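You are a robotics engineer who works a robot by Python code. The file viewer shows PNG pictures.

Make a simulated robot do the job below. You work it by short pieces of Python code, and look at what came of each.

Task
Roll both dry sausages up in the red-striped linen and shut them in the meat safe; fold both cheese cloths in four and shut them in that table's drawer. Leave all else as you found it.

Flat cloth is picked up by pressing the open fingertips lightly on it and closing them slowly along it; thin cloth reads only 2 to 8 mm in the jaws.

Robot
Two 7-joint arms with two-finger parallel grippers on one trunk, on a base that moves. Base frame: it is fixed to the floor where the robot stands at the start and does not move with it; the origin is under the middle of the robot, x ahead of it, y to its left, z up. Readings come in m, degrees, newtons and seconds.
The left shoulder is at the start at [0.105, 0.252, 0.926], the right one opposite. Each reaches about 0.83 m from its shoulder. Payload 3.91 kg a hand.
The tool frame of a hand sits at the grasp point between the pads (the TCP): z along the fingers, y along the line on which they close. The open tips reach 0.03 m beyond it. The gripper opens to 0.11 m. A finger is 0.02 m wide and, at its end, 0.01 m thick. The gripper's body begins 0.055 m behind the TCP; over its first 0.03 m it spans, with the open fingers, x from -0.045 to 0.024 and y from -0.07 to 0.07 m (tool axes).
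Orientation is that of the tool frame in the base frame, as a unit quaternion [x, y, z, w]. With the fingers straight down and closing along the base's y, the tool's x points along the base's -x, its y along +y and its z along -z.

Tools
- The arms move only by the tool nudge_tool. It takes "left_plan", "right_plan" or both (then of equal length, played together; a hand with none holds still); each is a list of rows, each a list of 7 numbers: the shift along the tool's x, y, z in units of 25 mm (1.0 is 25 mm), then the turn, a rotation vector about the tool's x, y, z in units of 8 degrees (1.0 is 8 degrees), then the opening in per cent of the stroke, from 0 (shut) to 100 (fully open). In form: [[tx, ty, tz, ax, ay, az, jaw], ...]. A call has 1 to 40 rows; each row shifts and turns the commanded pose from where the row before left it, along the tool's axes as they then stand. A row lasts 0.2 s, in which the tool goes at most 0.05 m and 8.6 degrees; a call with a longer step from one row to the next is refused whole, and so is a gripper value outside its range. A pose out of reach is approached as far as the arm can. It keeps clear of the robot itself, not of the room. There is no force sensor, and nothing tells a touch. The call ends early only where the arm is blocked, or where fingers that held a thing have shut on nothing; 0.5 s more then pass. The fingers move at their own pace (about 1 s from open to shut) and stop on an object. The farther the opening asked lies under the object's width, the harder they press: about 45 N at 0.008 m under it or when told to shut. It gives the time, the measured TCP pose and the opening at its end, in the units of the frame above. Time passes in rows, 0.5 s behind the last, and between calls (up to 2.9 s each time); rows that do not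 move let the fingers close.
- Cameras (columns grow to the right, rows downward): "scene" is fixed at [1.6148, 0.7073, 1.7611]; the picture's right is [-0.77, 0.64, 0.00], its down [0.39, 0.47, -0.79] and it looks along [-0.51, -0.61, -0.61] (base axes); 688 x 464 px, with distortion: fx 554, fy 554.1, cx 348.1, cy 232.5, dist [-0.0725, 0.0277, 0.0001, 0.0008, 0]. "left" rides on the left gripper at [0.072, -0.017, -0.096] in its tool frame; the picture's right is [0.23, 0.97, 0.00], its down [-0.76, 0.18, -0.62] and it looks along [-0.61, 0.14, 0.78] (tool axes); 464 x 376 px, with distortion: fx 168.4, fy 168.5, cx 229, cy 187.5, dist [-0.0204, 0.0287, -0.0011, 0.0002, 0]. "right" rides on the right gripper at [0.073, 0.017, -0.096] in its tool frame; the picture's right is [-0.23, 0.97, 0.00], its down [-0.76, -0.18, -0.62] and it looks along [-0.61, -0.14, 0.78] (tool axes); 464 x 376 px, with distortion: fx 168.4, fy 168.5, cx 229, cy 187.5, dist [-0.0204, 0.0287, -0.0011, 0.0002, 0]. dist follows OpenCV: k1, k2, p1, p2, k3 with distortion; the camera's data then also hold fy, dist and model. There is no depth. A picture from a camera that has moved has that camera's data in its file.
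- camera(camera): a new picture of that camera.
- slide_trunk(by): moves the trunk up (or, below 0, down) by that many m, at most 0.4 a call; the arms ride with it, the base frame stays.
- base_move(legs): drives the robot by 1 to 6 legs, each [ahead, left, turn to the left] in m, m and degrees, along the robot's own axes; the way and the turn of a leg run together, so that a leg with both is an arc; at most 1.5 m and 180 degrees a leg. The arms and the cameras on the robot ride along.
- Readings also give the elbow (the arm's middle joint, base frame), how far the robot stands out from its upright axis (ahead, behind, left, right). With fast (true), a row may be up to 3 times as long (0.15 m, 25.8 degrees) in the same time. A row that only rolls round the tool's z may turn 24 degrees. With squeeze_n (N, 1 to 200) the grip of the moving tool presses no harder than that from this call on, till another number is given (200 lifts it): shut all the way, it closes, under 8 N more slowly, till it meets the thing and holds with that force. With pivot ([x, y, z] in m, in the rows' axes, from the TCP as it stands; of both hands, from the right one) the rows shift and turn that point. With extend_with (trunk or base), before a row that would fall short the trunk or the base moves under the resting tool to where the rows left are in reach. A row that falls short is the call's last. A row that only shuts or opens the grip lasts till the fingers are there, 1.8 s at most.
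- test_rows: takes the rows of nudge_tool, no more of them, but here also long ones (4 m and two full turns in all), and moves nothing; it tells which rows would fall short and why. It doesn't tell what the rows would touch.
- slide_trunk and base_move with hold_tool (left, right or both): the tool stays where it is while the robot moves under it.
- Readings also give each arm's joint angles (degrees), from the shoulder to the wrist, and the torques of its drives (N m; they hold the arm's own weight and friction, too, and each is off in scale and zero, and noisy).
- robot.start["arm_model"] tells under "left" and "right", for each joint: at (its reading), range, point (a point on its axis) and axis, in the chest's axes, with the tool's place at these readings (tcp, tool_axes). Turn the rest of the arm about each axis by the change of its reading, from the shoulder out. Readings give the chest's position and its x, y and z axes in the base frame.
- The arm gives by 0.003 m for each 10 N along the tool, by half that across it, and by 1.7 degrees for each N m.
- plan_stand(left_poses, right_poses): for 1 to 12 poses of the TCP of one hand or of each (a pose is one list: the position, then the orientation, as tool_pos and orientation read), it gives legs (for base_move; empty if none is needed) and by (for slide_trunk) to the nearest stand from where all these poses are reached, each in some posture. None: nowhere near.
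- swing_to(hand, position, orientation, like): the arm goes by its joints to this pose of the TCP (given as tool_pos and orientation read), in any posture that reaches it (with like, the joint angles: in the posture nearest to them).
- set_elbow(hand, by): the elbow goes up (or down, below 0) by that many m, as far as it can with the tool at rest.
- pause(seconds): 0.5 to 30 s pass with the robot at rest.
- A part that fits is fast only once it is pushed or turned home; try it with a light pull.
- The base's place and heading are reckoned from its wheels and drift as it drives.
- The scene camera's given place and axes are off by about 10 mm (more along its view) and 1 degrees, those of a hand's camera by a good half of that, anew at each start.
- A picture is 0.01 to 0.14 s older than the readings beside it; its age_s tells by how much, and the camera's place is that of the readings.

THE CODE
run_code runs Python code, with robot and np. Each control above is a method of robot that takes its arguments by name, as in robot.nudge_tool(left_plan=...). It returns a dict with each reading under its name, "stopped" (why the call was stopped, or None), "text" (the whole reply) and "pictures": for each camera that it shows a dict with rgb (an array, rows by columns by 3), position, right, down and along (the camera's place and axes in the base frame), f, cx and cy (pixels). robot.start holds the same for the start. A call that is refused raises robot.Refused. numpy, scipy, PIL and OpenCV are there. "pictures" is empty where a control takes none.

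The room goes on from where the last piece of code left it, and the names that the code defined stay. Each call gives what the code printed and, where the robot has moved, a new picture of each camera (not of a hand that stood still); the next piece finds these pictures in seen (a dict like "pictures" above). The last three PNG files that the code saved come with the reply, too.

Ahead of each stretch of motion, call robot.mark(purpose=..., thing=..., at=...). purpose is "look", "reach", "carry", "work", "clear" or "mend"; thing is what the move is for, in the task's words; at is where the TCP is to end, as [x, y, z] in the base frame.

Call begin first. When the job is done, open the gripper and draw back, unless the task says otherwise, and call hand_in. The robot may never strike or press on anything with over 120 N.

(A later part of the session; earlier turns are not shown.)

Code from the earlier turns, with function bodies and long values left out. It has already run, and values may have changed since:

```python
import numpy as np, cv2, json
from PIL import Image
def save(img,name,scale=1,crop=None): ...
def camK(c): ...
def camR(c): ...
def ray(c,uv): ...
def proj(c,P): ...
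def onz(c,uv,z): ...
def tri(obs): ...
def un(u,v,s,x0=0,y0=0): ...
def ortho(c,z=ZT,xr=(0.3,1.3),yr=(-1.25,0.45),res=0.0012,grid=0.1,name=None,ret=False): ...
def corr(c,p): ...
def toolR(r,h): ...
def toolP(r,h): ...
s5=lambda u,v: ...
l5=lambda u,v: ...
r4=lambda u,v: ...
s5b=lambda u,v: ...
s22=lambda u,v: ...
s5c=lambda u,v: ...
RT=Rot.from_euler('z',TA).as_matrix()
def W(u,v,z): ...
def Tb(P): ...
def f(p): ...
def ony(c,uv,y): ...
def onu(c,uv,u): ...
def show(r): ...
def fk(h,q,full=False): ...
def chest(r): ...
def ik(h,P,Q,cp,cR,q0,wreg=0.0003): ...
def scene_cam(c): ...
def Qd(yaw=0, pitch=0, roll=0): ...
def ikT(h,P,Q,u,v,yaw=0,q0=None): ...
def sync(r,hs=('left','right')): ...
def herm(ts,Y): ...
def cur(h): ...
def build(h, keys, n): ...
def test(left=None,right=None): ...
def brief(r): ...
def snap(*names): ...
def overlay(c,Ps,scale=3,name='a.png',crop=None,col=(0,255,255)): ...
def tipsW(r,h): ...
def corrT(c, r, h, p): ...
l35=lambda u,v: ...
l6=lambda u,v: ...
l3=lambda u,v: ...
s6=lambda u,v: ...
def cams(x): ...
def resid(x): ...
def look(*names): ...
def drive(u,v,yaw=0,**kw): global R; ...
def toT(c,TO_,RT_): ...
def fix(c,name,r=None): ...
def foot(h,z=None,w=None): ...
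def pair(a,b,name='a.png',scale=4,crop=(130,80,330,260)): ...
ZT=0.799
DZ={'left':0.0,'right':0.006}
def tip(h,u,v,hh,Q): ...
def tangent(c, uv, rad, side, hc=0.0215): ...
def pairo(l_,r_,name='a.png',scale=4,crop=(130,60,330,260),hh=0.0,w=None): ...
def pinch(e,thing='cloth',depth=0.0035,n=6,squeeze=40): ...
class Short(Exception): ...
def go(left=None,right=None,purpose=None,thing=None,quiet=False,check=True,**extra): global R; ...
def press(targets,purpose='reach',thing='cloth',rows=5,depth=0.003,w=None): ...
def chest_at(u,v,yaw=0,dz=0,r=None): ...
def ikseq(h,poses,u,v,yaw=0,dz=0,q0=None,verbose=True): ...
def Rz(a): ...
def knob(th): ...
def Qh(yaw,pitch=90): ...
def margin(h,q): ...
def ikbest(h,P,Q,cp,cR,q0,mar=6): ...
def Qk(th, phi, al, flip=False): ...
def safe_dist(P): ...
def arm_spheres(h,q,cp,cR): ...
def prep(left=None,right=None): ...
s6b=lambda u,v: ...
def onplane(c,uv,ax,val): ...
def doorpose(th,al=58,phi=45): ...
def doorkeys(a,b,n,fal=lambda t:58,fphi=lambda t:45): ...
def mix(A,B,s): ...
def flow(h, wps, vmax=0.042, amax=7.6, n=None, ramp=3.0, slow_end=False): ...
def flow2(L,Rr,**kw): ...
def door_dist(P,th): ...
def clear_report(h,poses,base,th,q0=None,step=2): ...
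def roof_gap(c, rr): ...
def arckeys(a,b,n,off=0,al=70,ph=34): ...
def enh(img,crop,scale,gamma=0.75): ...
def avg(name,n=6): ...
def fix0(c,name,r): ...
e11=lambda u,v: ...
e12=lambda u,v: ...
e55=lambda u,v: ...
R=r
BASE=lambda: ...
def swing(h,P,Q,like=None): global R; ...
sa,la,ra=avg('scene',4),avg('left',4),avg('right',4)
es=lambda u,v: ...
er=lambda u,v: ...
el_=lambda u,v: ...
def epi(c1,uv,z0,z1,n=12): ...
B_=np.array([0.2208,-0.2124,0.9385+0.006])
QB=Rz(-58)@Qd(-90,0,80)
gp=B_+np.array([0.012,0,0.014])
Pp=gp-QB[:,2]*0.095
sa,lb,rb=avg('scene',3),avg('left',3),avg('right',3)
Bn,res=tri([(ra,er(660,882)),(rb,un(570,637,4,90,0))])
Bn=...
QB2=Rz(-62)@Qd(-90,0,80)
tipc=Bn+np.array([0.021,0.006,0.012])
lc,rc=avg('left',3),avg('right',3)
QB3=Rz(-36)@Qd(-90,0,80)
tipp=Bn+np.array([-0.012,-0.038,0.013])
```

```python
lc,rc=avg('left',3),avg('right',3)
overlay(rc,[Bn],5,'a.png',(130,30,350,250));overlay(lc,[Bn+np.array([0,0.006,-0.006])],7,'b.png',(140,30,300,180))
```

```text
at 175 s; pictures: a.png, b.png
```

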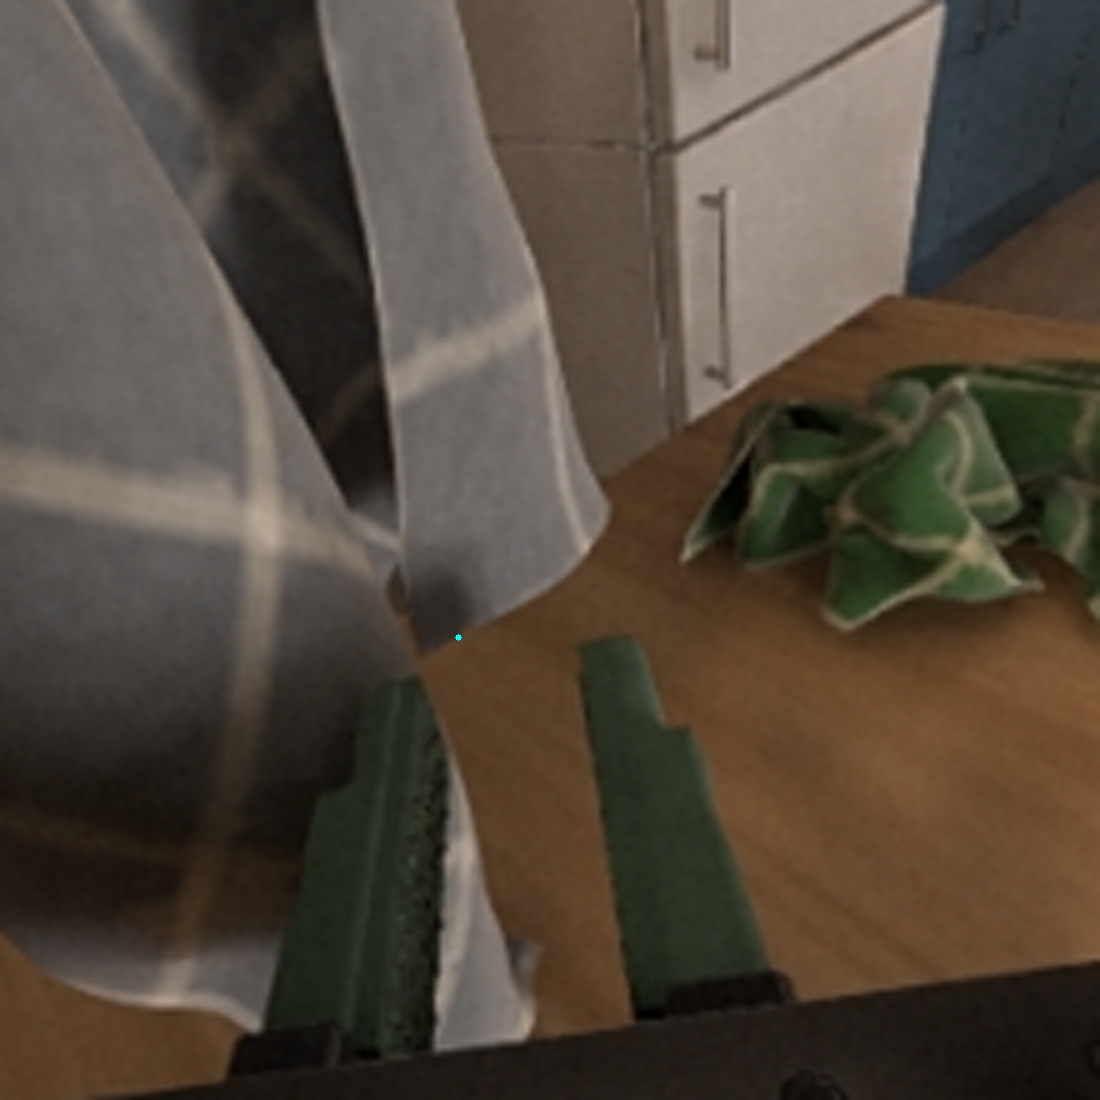

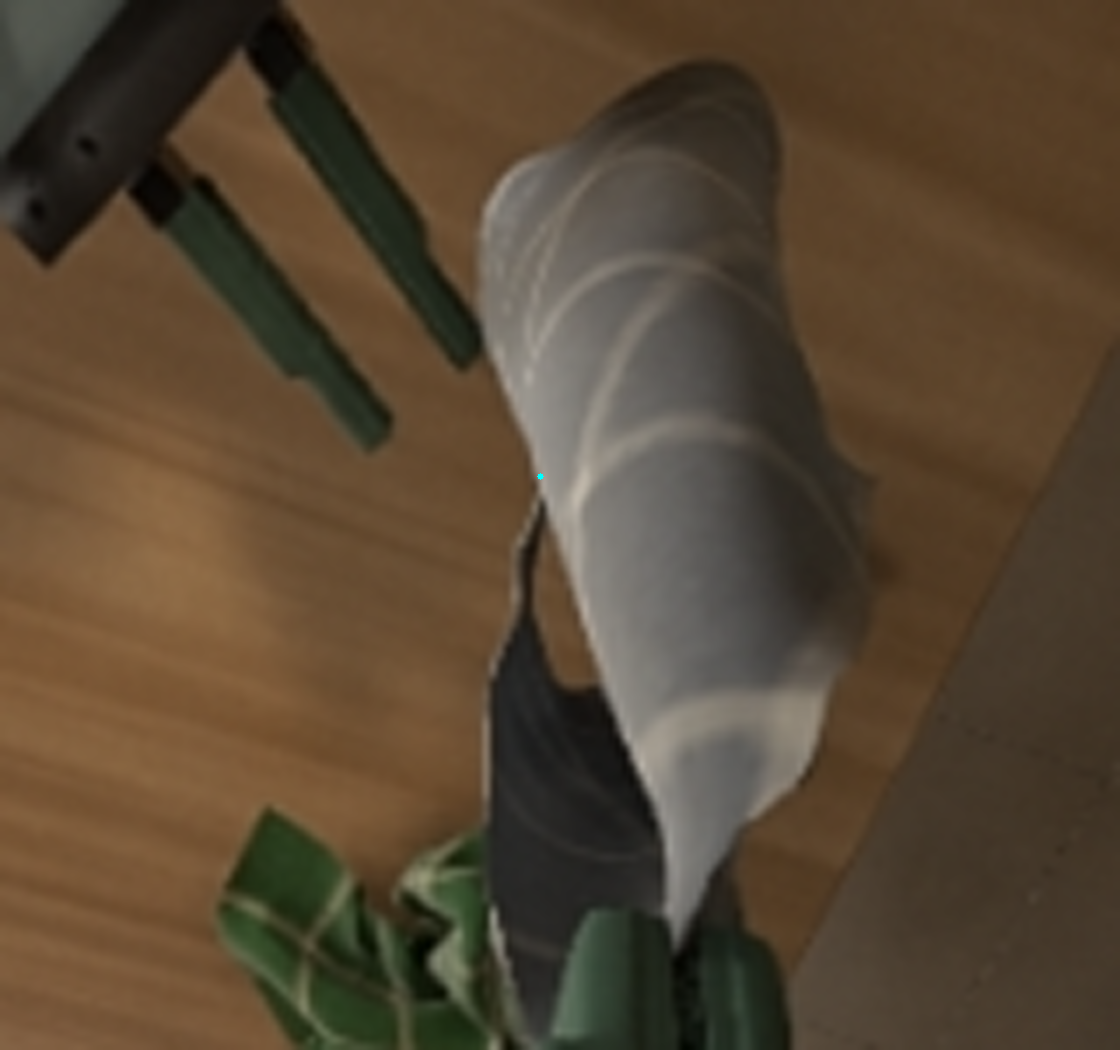

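```python
def match(c1,uv,c2,poly,rng=(0.08,0.5)):
    o,d=ray(c1,uv);ts=np.linspace(*rng,800);P=o+ts[:,None]*d;q=proj(c2,P);poly=np.array(poly)
    pp=np.vstack([np.linspace(poly[i],poly[i+1],40) for i in range(len(poly)-1)])
    D=np.linalg.norm(q[:,None]-pp[None],axis=2).min(1);i=D.argmin();return P[i].round(4),round(float(D[i]),1)
def shiftc(c,d): return dict(c,position=c['position']+np.array(d))
# offset of the left camera's frame against the right fingers
f7=lambda u,v:un(u,v,7,140,30);f5=lambda u,v:un(u,v,5,130,30)
P_,Q_=Tb(toolP(R,'right')),RT.T@toolR(R,'right')
tips=[P_+Q_@[0.01,s*0.018,0.03] for s in(-1,1)]
offs=[t-onz(shiftc(lc,[0,0,0.006]),f7(*uv),t[2]) for t,uv in zip(tips,[(475,357),(382,437)])];print(offs)
OFF=np.mean(offs,0)+[0,0,0.006];lcs=shiftc(lc,OFF)
poly=[f7(*p) for p in [(552,470),(541,497),(517,550),(520,605),(492,680),(487,800)]]
for uv in [(422,660),(408,600),(402,520),(393,400),(375,270),(345,130)]: print(uv,match(rc,f5(*uv),lcs,poly))
poly2=[f7(*p) for p in [(490,360),(520,430),(555,520),(585,610),(620,720)]]
for uv in [(400,640),(350,510),(280,370)]: print('mid',uv,match(rc,f5(*uv),lcs,poly2))
print(tips)
```

```text
[array([ 0.0039, -0.0054,  0.    ]), array([ 0.0041, -0.0048,  0.    ])]
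(422, 660) (array([ 0.2126, -0.2105,  0.9365]), 4.3)
(408, 600) (array([ 0.2135, -0.2124,  0.9536]), 2.4)
(402, 520) (array([ 0.217 , -0.2147,  0.9717]), 0.1)
(393, 400) (array([ 0.2221, -0.2161,  0.9934]), 0.1)
(375, 270) (array([ 0.2253, -0.2171,  1.0132]), 0.1)
(345, 130) (array([ 0.2271, -0.2169,  1.0307]), 0.0)
mid (400, 640) (array([ 0.1998, -0.2346,  0.9634]), 0.1)
mid (350, 510) (array([ 0.2024, -0.2279,  0.9863]), 0.1)
mid (280, 370) (array([ 0.2012, -0.2249,  1.0094]), 0.0)
[array([ 0.1946, -0.244 ,  0.9647]), array([ 0.2237, -0.2653,  0.9649])]
at 175 s; pictures: none, as the robot has not moved
```

```python
d_,c_=QB3[:,2],QB3[:,1]
E1=np.array([0.2205,-0.2155,0.984]);E0=np.array([0.2135,-0.2124,0.953])
r=go(right=[(3,E1+c_*0.008-d_*0.015-d_*0.03,QB3,None),(7,E1+c_*0.008+d_*0.019-d_*0.03,QB3,None)],purpose='reach',thing='grey cheese cloth, second corner',quiet=True)
ld,rd=look('left','right')
save(rd['rgb'],'a.png',6,(150,70,320,250));save(ld['rgb'],'b.png',7,(140,30,300,180))
```

```text
at 179 s; pictures: scene, right, a.png, b.png
```

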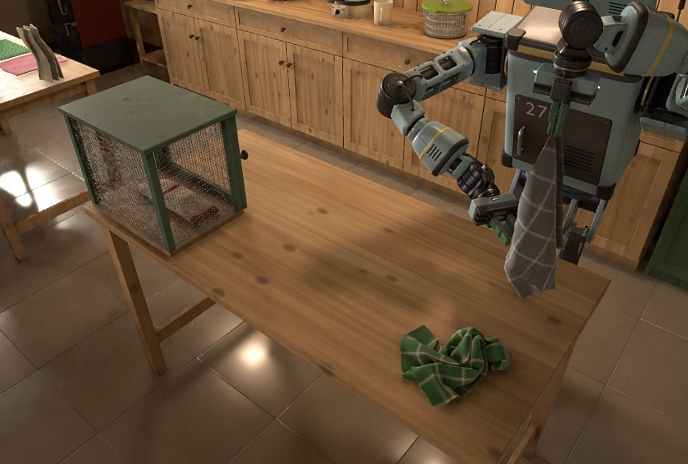

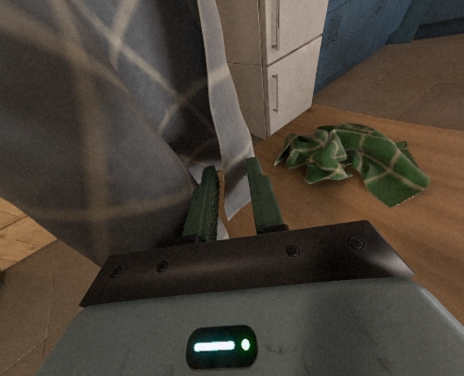

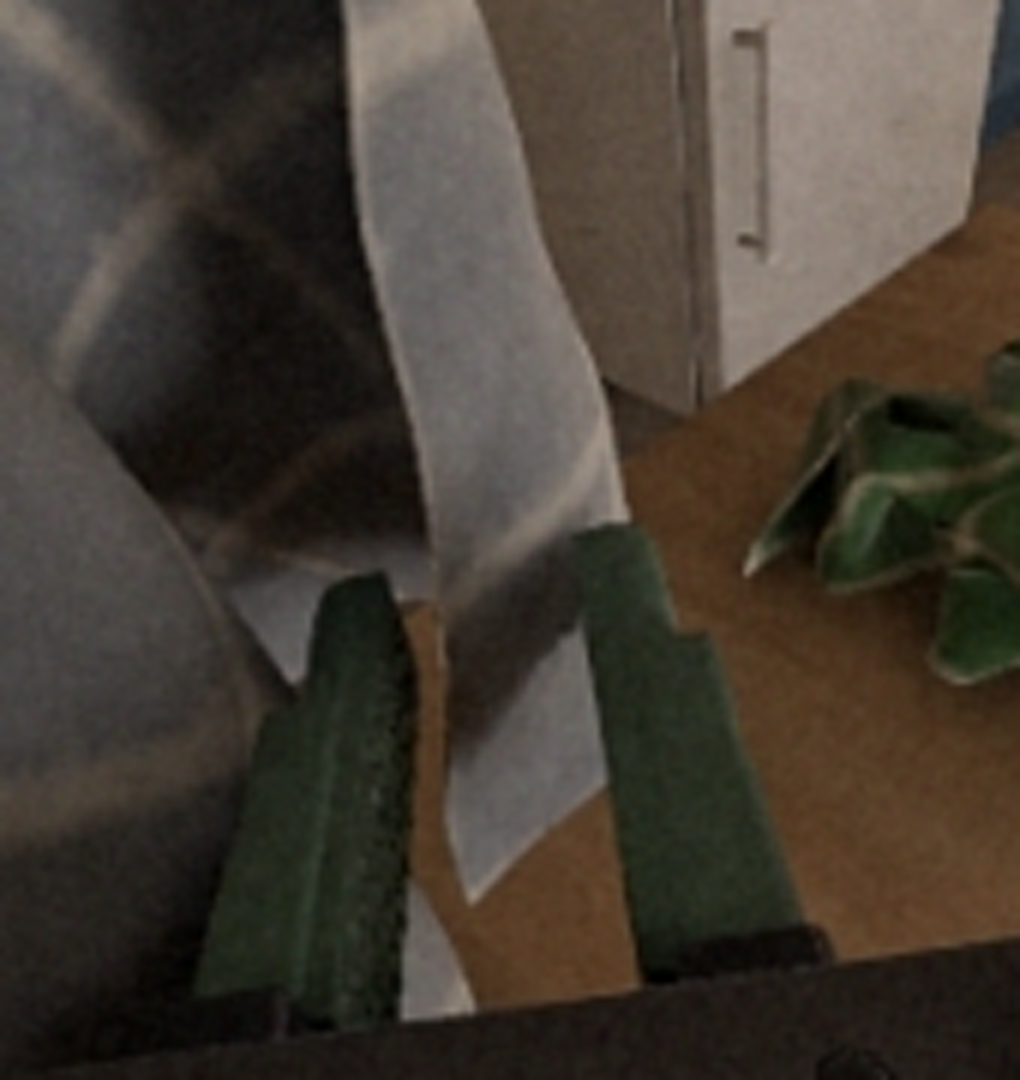

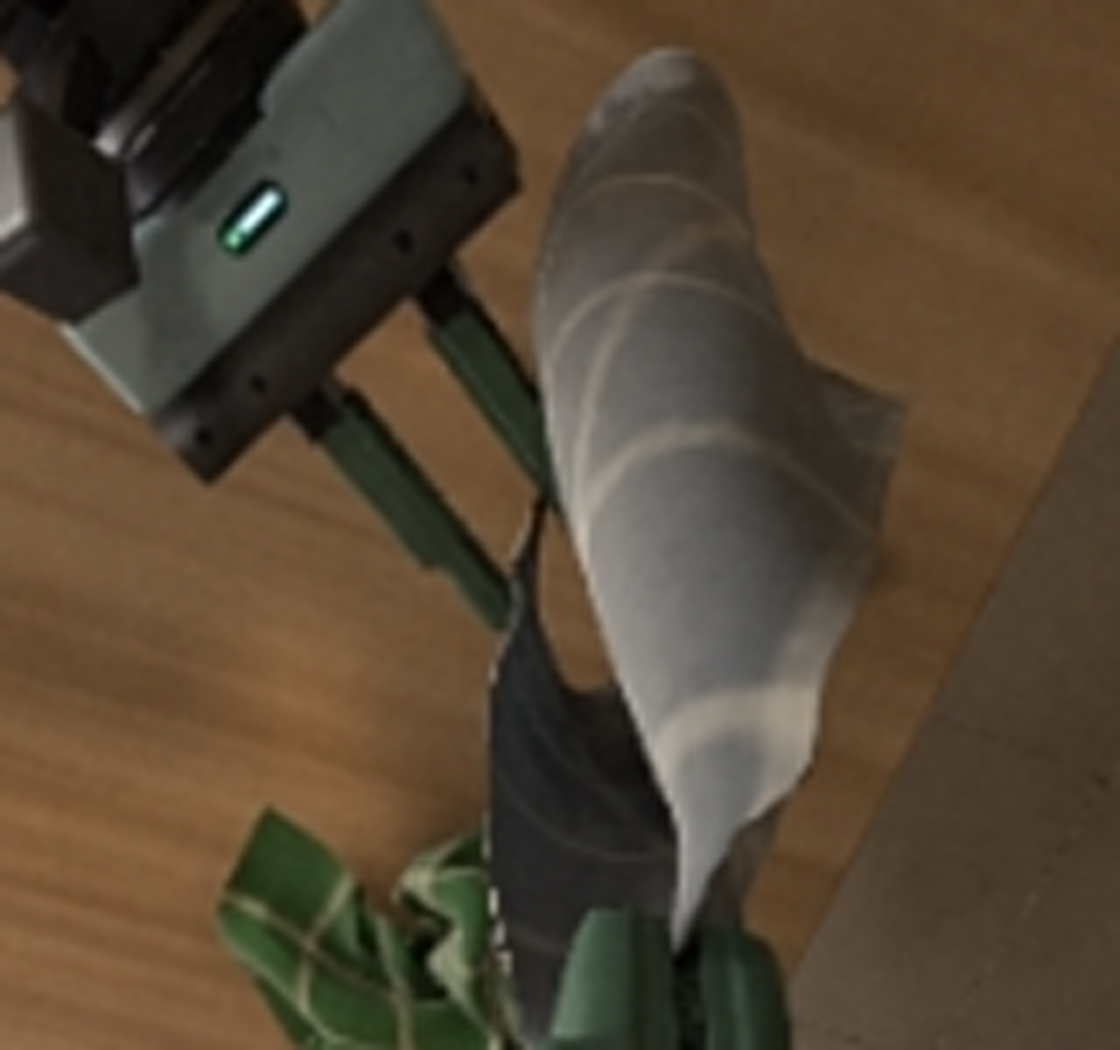

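```python
r=go(right=[(5,E0+np.array([0.002,0,0.001])+c_*0.004+d_*0.022-d_*0.03,QB3,0.019)],purpose='reach',thing='grey cheese cloth, second corner',quiet=True)
re_=look('right')
r=go(right=[(1,None,None,0.0)],squeeze_n=40,purpose='reach',thing='grey cheese cloth, second corner')
rf=look('right');pair(re_,rf,scale=5,crop=(150,80,310,250))
```

```text
stopped: None t 183.1
left [ 0.2097 -0.1791  1.272 ] err [-0.0003  0.0009  0.002 ] 0.3 jaw 0.0018 q [138.1, 22.7, -94.8, 83.2, -61.2, 100.8, -112.3] tq [21.74, 0.3, 9.03, -2.73, -0.08, 0.0, -0.08] elbow [0.05 0.07 1.39]
right [ 0.2152 -0.2206  0.9549] err [ 0.0011  0.0005 -0.0005] 0.4 jaw 0.0016 q [93.4, 23.5, -117.8, 105.6, -41.8, -38.0, -58.5] tq [20.87, 0.1, 11.4, 2.42, -0.76, -0.6, 0.0] elbow [ 0.08 -0.64  1.14]
base [-0.2566 -0.2749] -0.2 trunk [-0.476, 0.038]
at 183 s; pictures: scene, right, a.png
```

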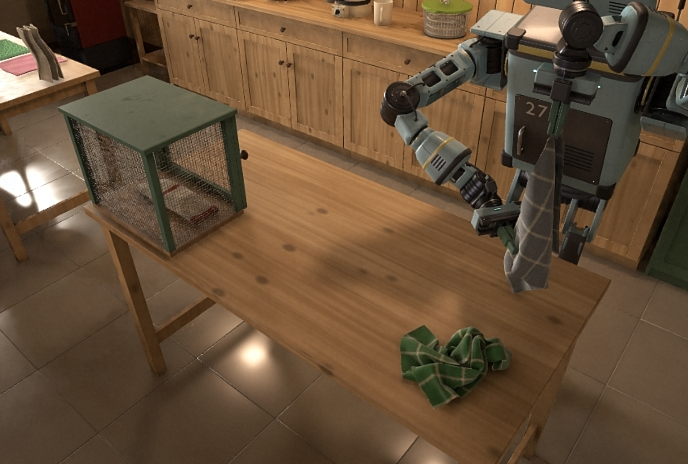

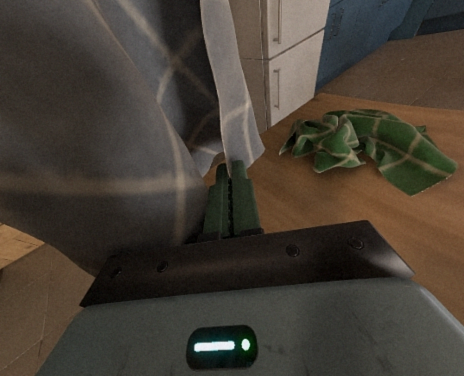

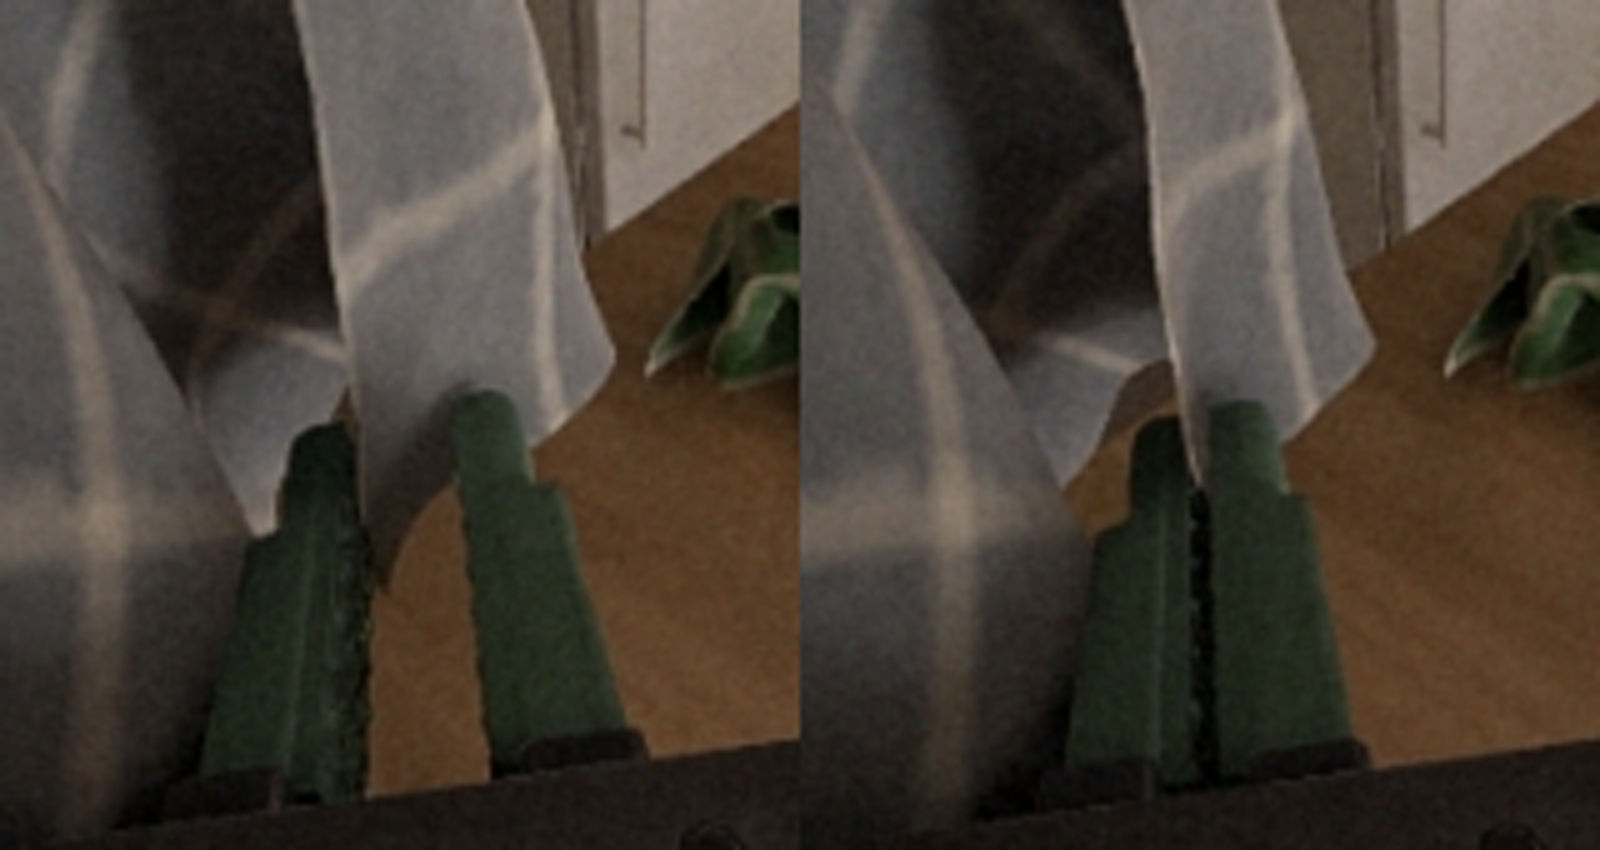

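```python
def T(h,u,v,z,Q,j=None): return (np.array([u,v,z+DZ[h]])-Q[:,2]*0.03,Q,j)
def keys2(rowsL,rowsR,ns):
    return dict(left=[(n,)+w for n,w in zip(ns,rowsL)],right=[(n,)+w for n,w in zip(ns,rowsR)])
def tipdist(ps): return np.array([np.linalg.norm((a[0]+a[1][:,2]*.03)-(b[0]+b[1][:,2]*.03-[0,0,DZ['right']])) for a,b in zip(ps['left'],ps['right'])])
L=[T('left',0.19,-0.16,1.235,Qd(-15)),T('left',0.14,-0.125,1.21,Qd(-45)),T('left',0.09,-0.10,1.17,Qd(-70))]
Rr=[T('right',0.225,-0.30,0.995,Rz(-15)@Qd(-90,0,62)),T('right',0.16,-0.375,1.10,Qd(-90,0,33)),T('right',0.09,-0.385,1.17,Qd(-90,0,8))]
KK=keys2(L,Rr,[8,15,23]);kw,ps=prep(**KK);print(tipdist(ps).round(3));t=test(**KK)
```

```text
[0.295 0.292 0.288 0.286 0.283 0.282 0.281 0.28  0.278 0.276 0.274 0.273 0.273 0.274 0.274 0.273 0.273 0.274 0.276 0.278 0.281 0.283 0.285]
every row is in reach
at 184 s; pictures: scene
```

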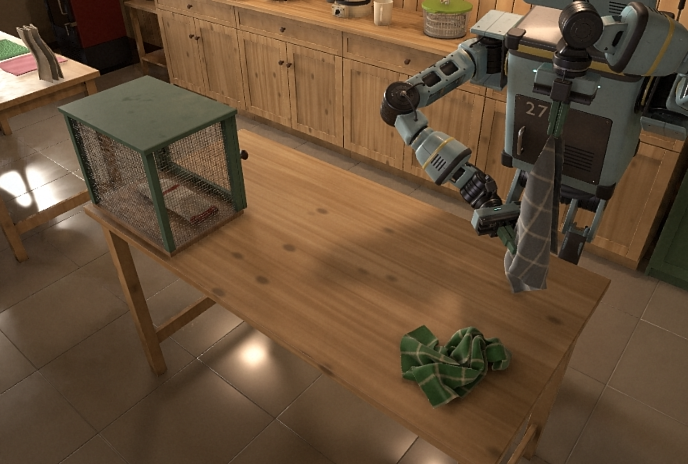

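```python
r=go(**KK,purpose='work',thing='grey cheese cloth')
s_,l_,r_=look('scene','left','right');Image.fromarray(enh(s_['rgb'],(400,70,640,320),5,0.7)).save('a.png')
```

```text
stopped: None t 188.9
left [ 0.0892 -0.0998  1.2016] err [-0.0008  0.0002  0.0016] 0.4 jaw 0.0016 q [129.6, 45.8, -84.0, 122.1, -63.8, 99.9, -169.8] tq [16.31, -1.39, 8.28, -2.62, -0.09, 0.05, -0.13] elbow [0.01 0.19 1.33]
right [ 0.0905 -0.3882  1.2051] err [ 0.0005  0.001  -0.0006] 0.4 jaw 0.0016 q [153.2, 35.3, -111.3, 118.8, -50.8, 73.2, -17.5] tq [15.63, -1.08, 9.29, -5.88, 0.18, -0.27, -0.04] elbow [-0.02 -0.7   1.42]
base [-0.2567 -0.2749] -0.2 trunk [-0.476, 0.038]
at 189 s; pictures: scene, right, left, a.png
```

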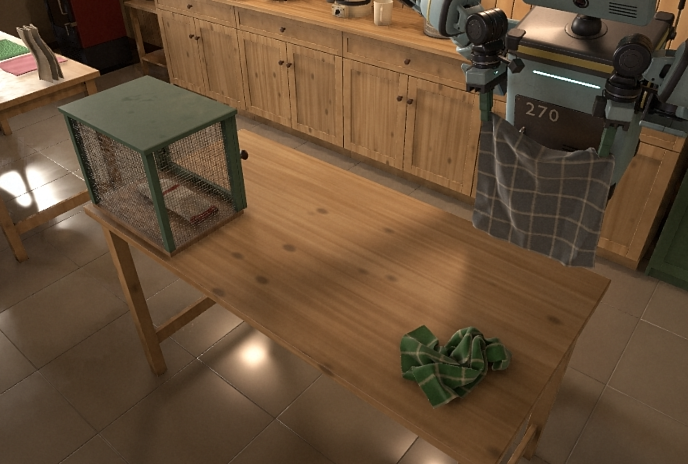

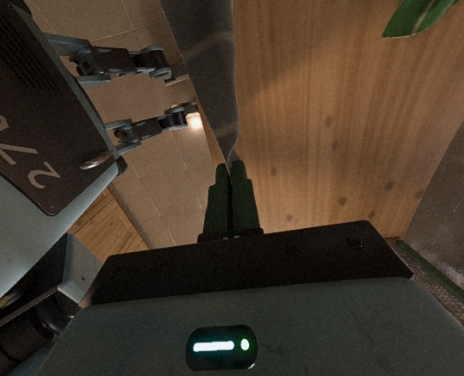

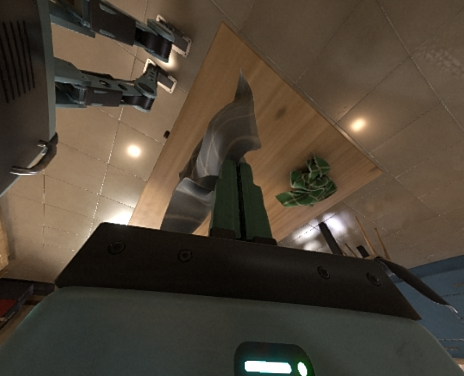

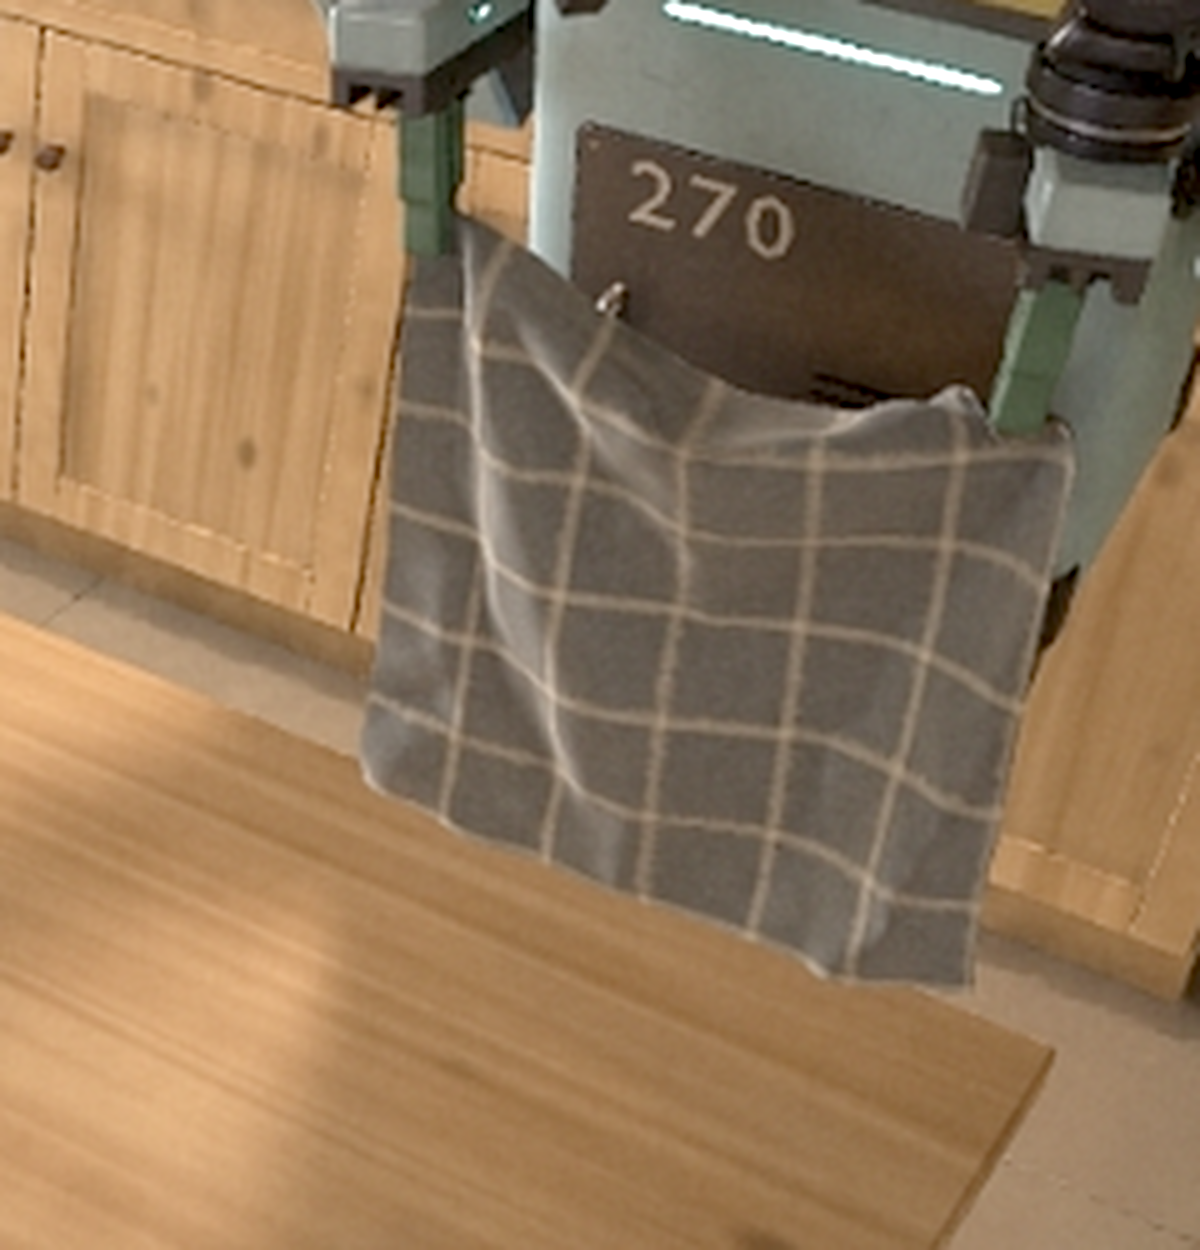

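```python
path=[(5,0.058,0.335,-68,-5),(9,0.075,0.293,-65,-8),(14,0.135,0.245,-58,-10),(19,0.215,0.175,-48,-8),(26,0.305,0.10,-38,0)]
L=[(n,)+T('left',u,-0.097,ZT+hh,Qd(y,p)) for n,u,hh,y,p in path]
Rr=[(n,)+T('right',u,-0.390,ZT+hh,Qd(-90,p,5)) for n,u,hh,y,p in path]
r=go(left=L,right=Rr,purpose='work',thing='grey cheese cloth')
s_,l_,r_=look('scene','left','right');Image.fromarray(enh(s_['rgb'],(400,130,640,340),6,0.7)).save('a.png')
ims=[ortho(c,z=ZT+DZ[h],xr=(-0.02,0.42),yr=(-0.5,0.02),res=0.0007,grid=0.05,ret=True) for c,h in ((l_,'left'),(r_,'right'))]
Image.fromarray(np.hstack(ims)).save('b.png')
```

```text
stopped: None t 196.0
left [ 0.305  -0.0974  0.9312] err [-0.     -0.0004  0.0022] 0.5 jaw 0.0016 q [101.5, 28.5, -100.8, 75.8, -90.7, 76.1, -169.9] tq [24.91, 0.07, 9.89, -0.22, -0.12, 0.07, -0.1] elbow [0.08 0.11 1.19]
right [ 0.3064 -0.3925  0.9352] err [0.0014 0.0001 0.0003] 0.2 jaw 0.0016 q [114.1, 15.7, -123.7, 71.0, -66.8, 60.1, -43.9] tq [26.63, 0.48, 9.69, -3.17, -0.04, -0.18, 0.02] elbow [ 0.1  -0.6   1.25]
base [-0.2566 -0.2749] -0.2 trunk [-0.476, 0.038]
at 196 s; pictures: scene, right, left, a.png, b.png
```

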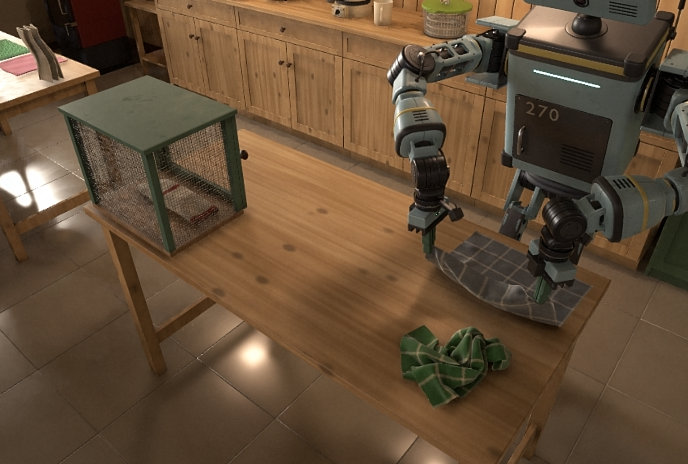

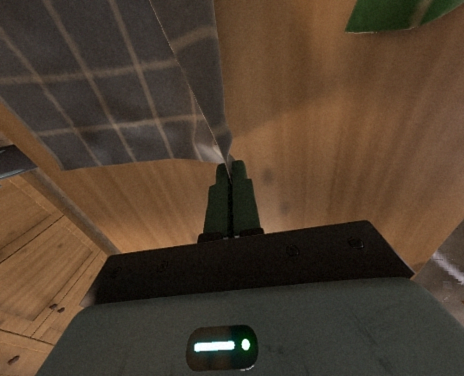

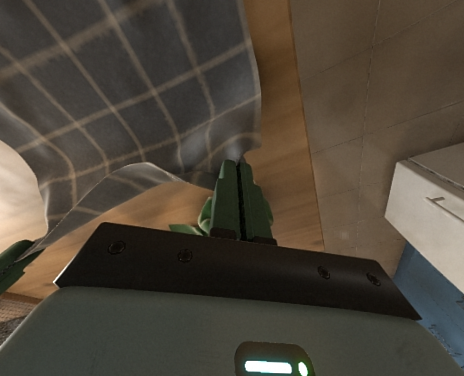

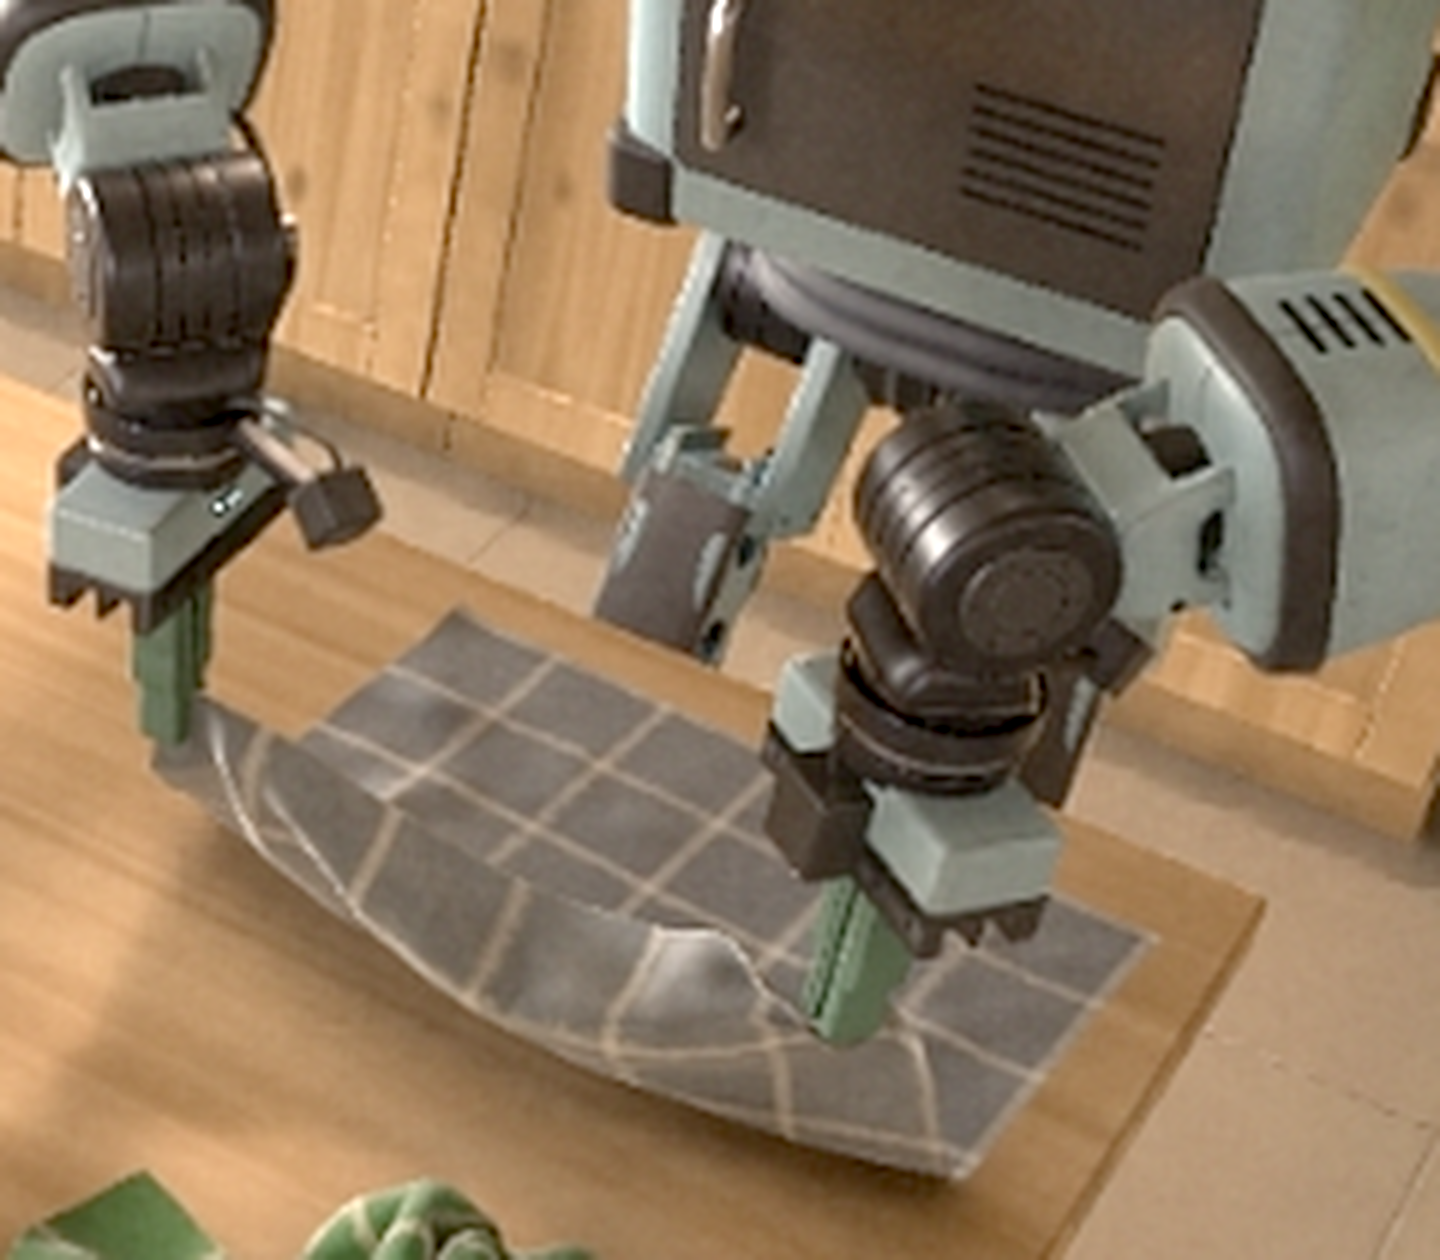

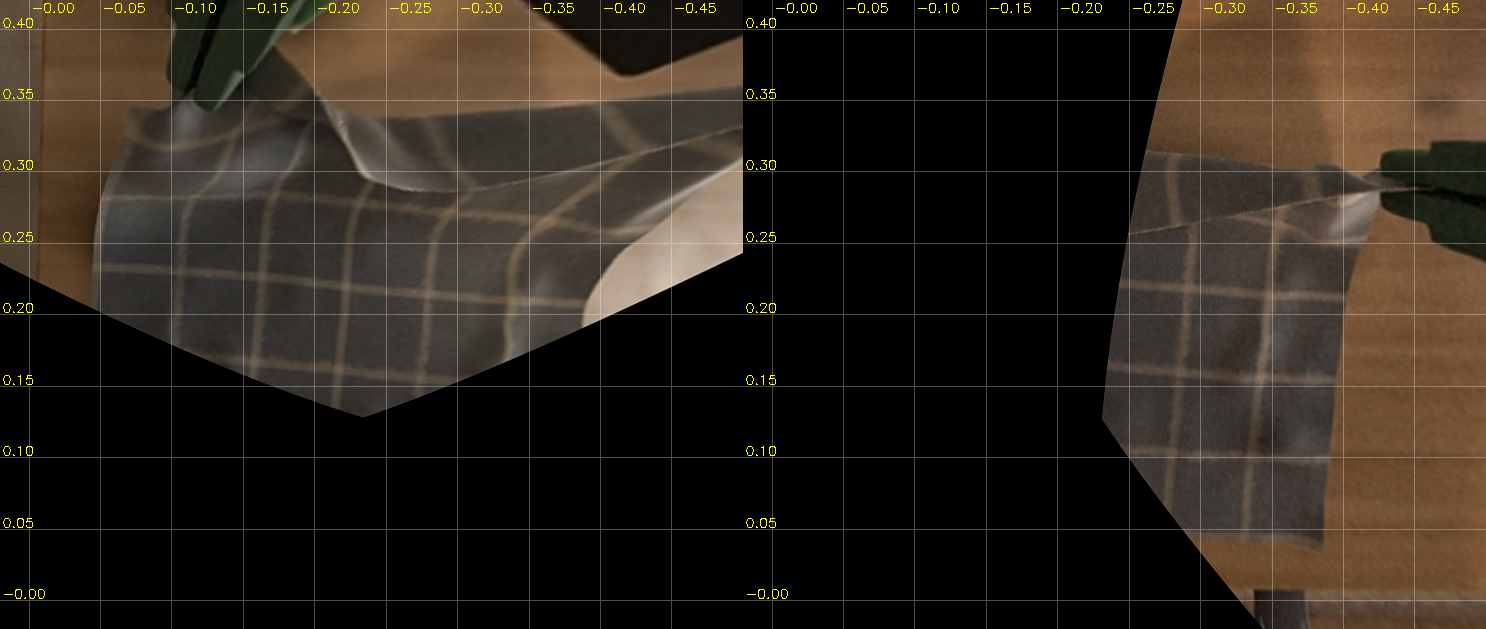

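```python
s_,l_,r_=look('scene','left','right')
save(s_['rgb'],'s.png',2)
save(l_['rgb'],'l.png',2)
save(r_['rgb'],'r.png',2)
```

```text
at 196 s; pictures: s.png, l.png, r.png
```

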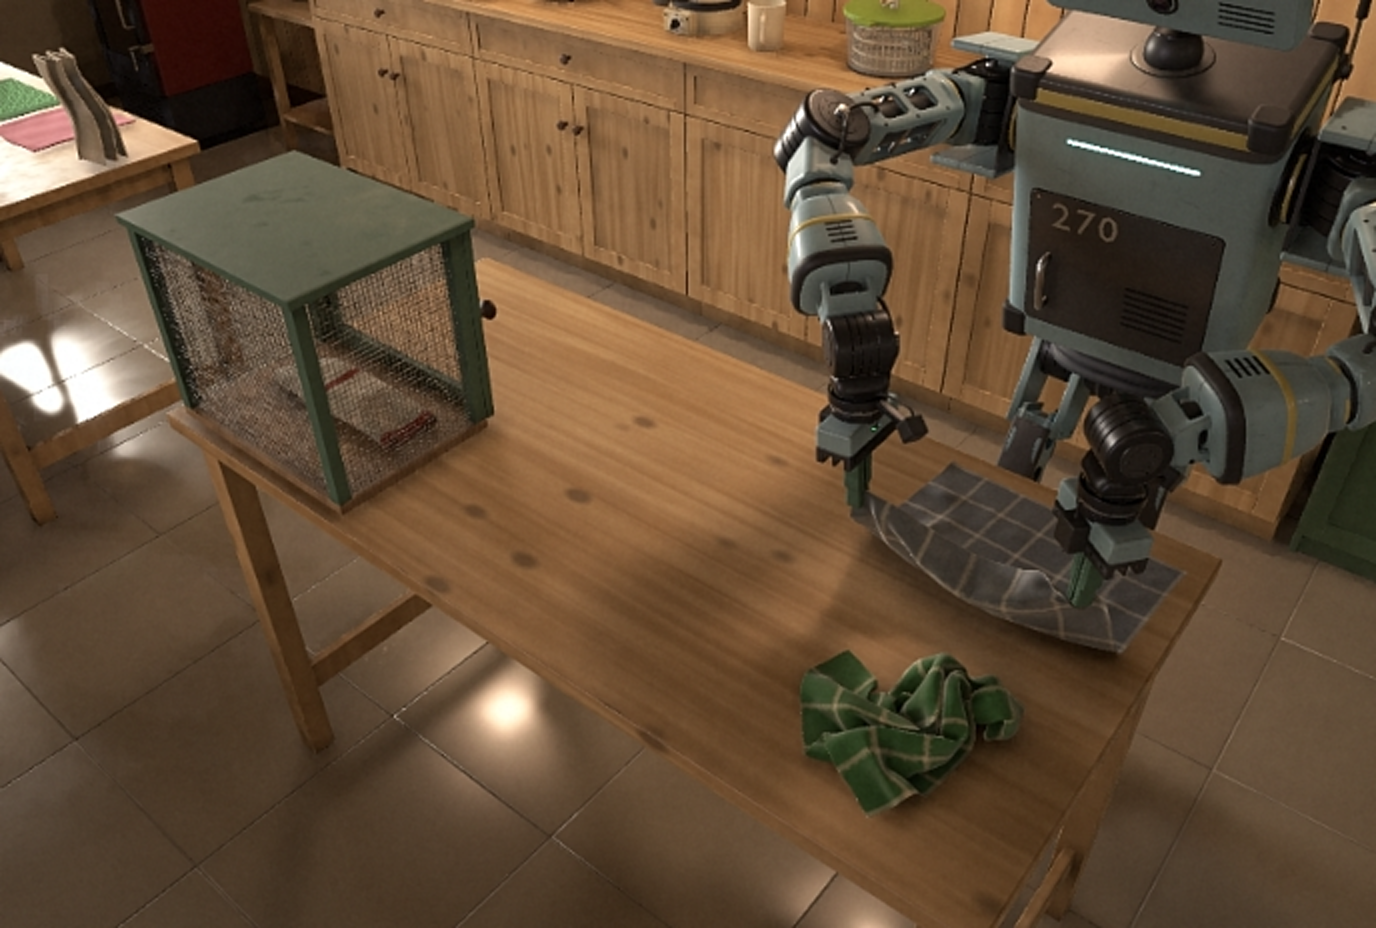

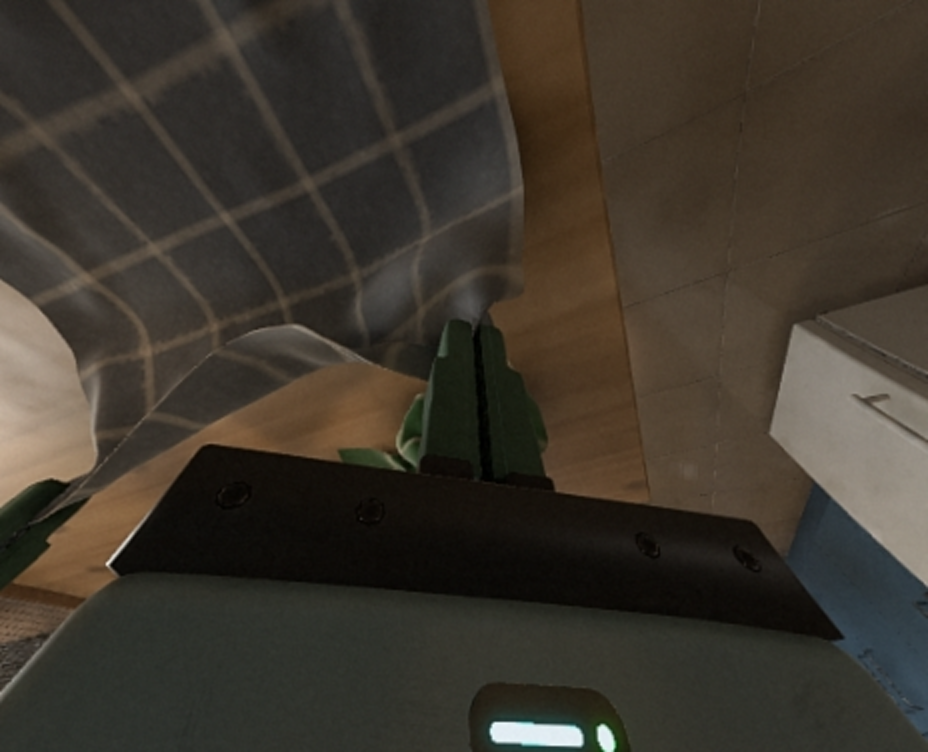

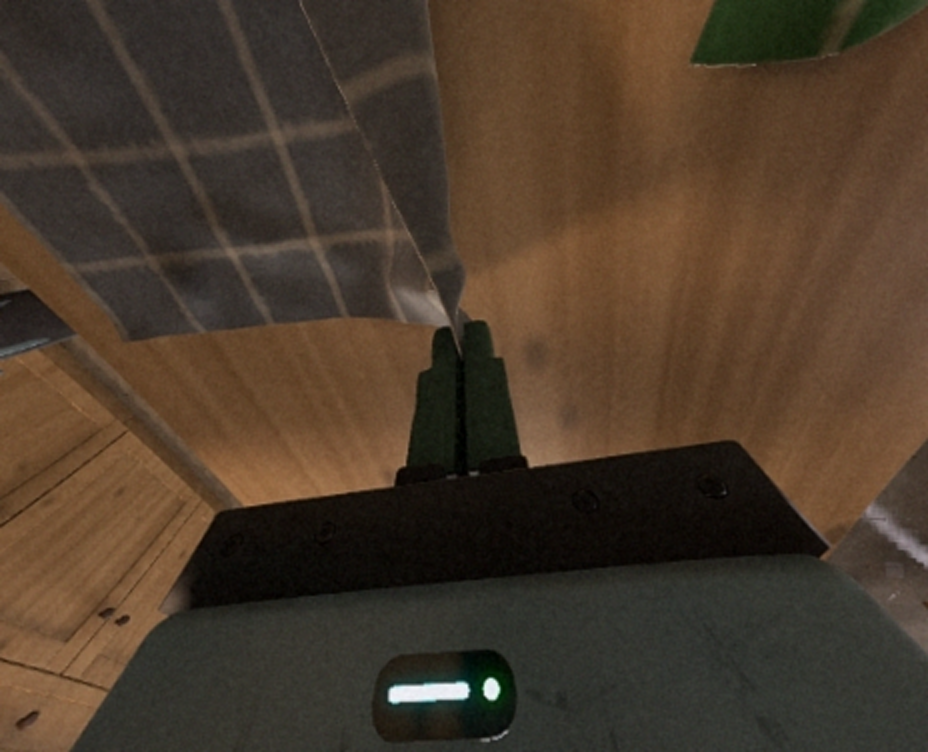

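```python
s_=avg('scene',6)
ortho(s_,0.795,(-0.05,0.65),(-0.6,0.05),0.0007,0.05,'o.png')
Image.fromarray(enh(s_['rgb'],(410,200,630,350),6)).save('s.png')
print(onz(s_,un(1160,937,6,400,130),0.795),onz(s_,un(455,605,6,400,130),0.795))
print(onz(r_,un(126,339,2),0.805))
print(cur('left'),cur('right'))
a=ortho(l_,0.799,(-0.05,0.45),(-0.5,0.05),0.0008,0.05,ret=True);b=ortho(r_,0.805,(-0.05,0.45),(-0.5,0.05),0.0008,0.05,ret=True)
Image.fromarray(np.hstack([a,b])).save('lr.png')
```

```text
[ 0.0536 -0.0289  0.795 ] [ 0.0293 -0.3835  0.795 ]
[ 0.0386 -0.3834  0.805 ]
(array([ 0.305, -0.097,  0.929]), array([[-0.788 ,  0.6157,  0.    ],
       [ 0.6157,  0.788 ,  0.    ],
       [-0.    ,  0.    , -1.    ]])) (array([ 0.305 , -0.3926,  0.9349]), array([[-0.    ,  1.    ,  0.    ],
       [ 0.9962,  0.    ,  0.0872],
       [ 0.0872,  0.    , -0.9962]]))
at 196 s; pictures: o.png, s.png, lr.png
```

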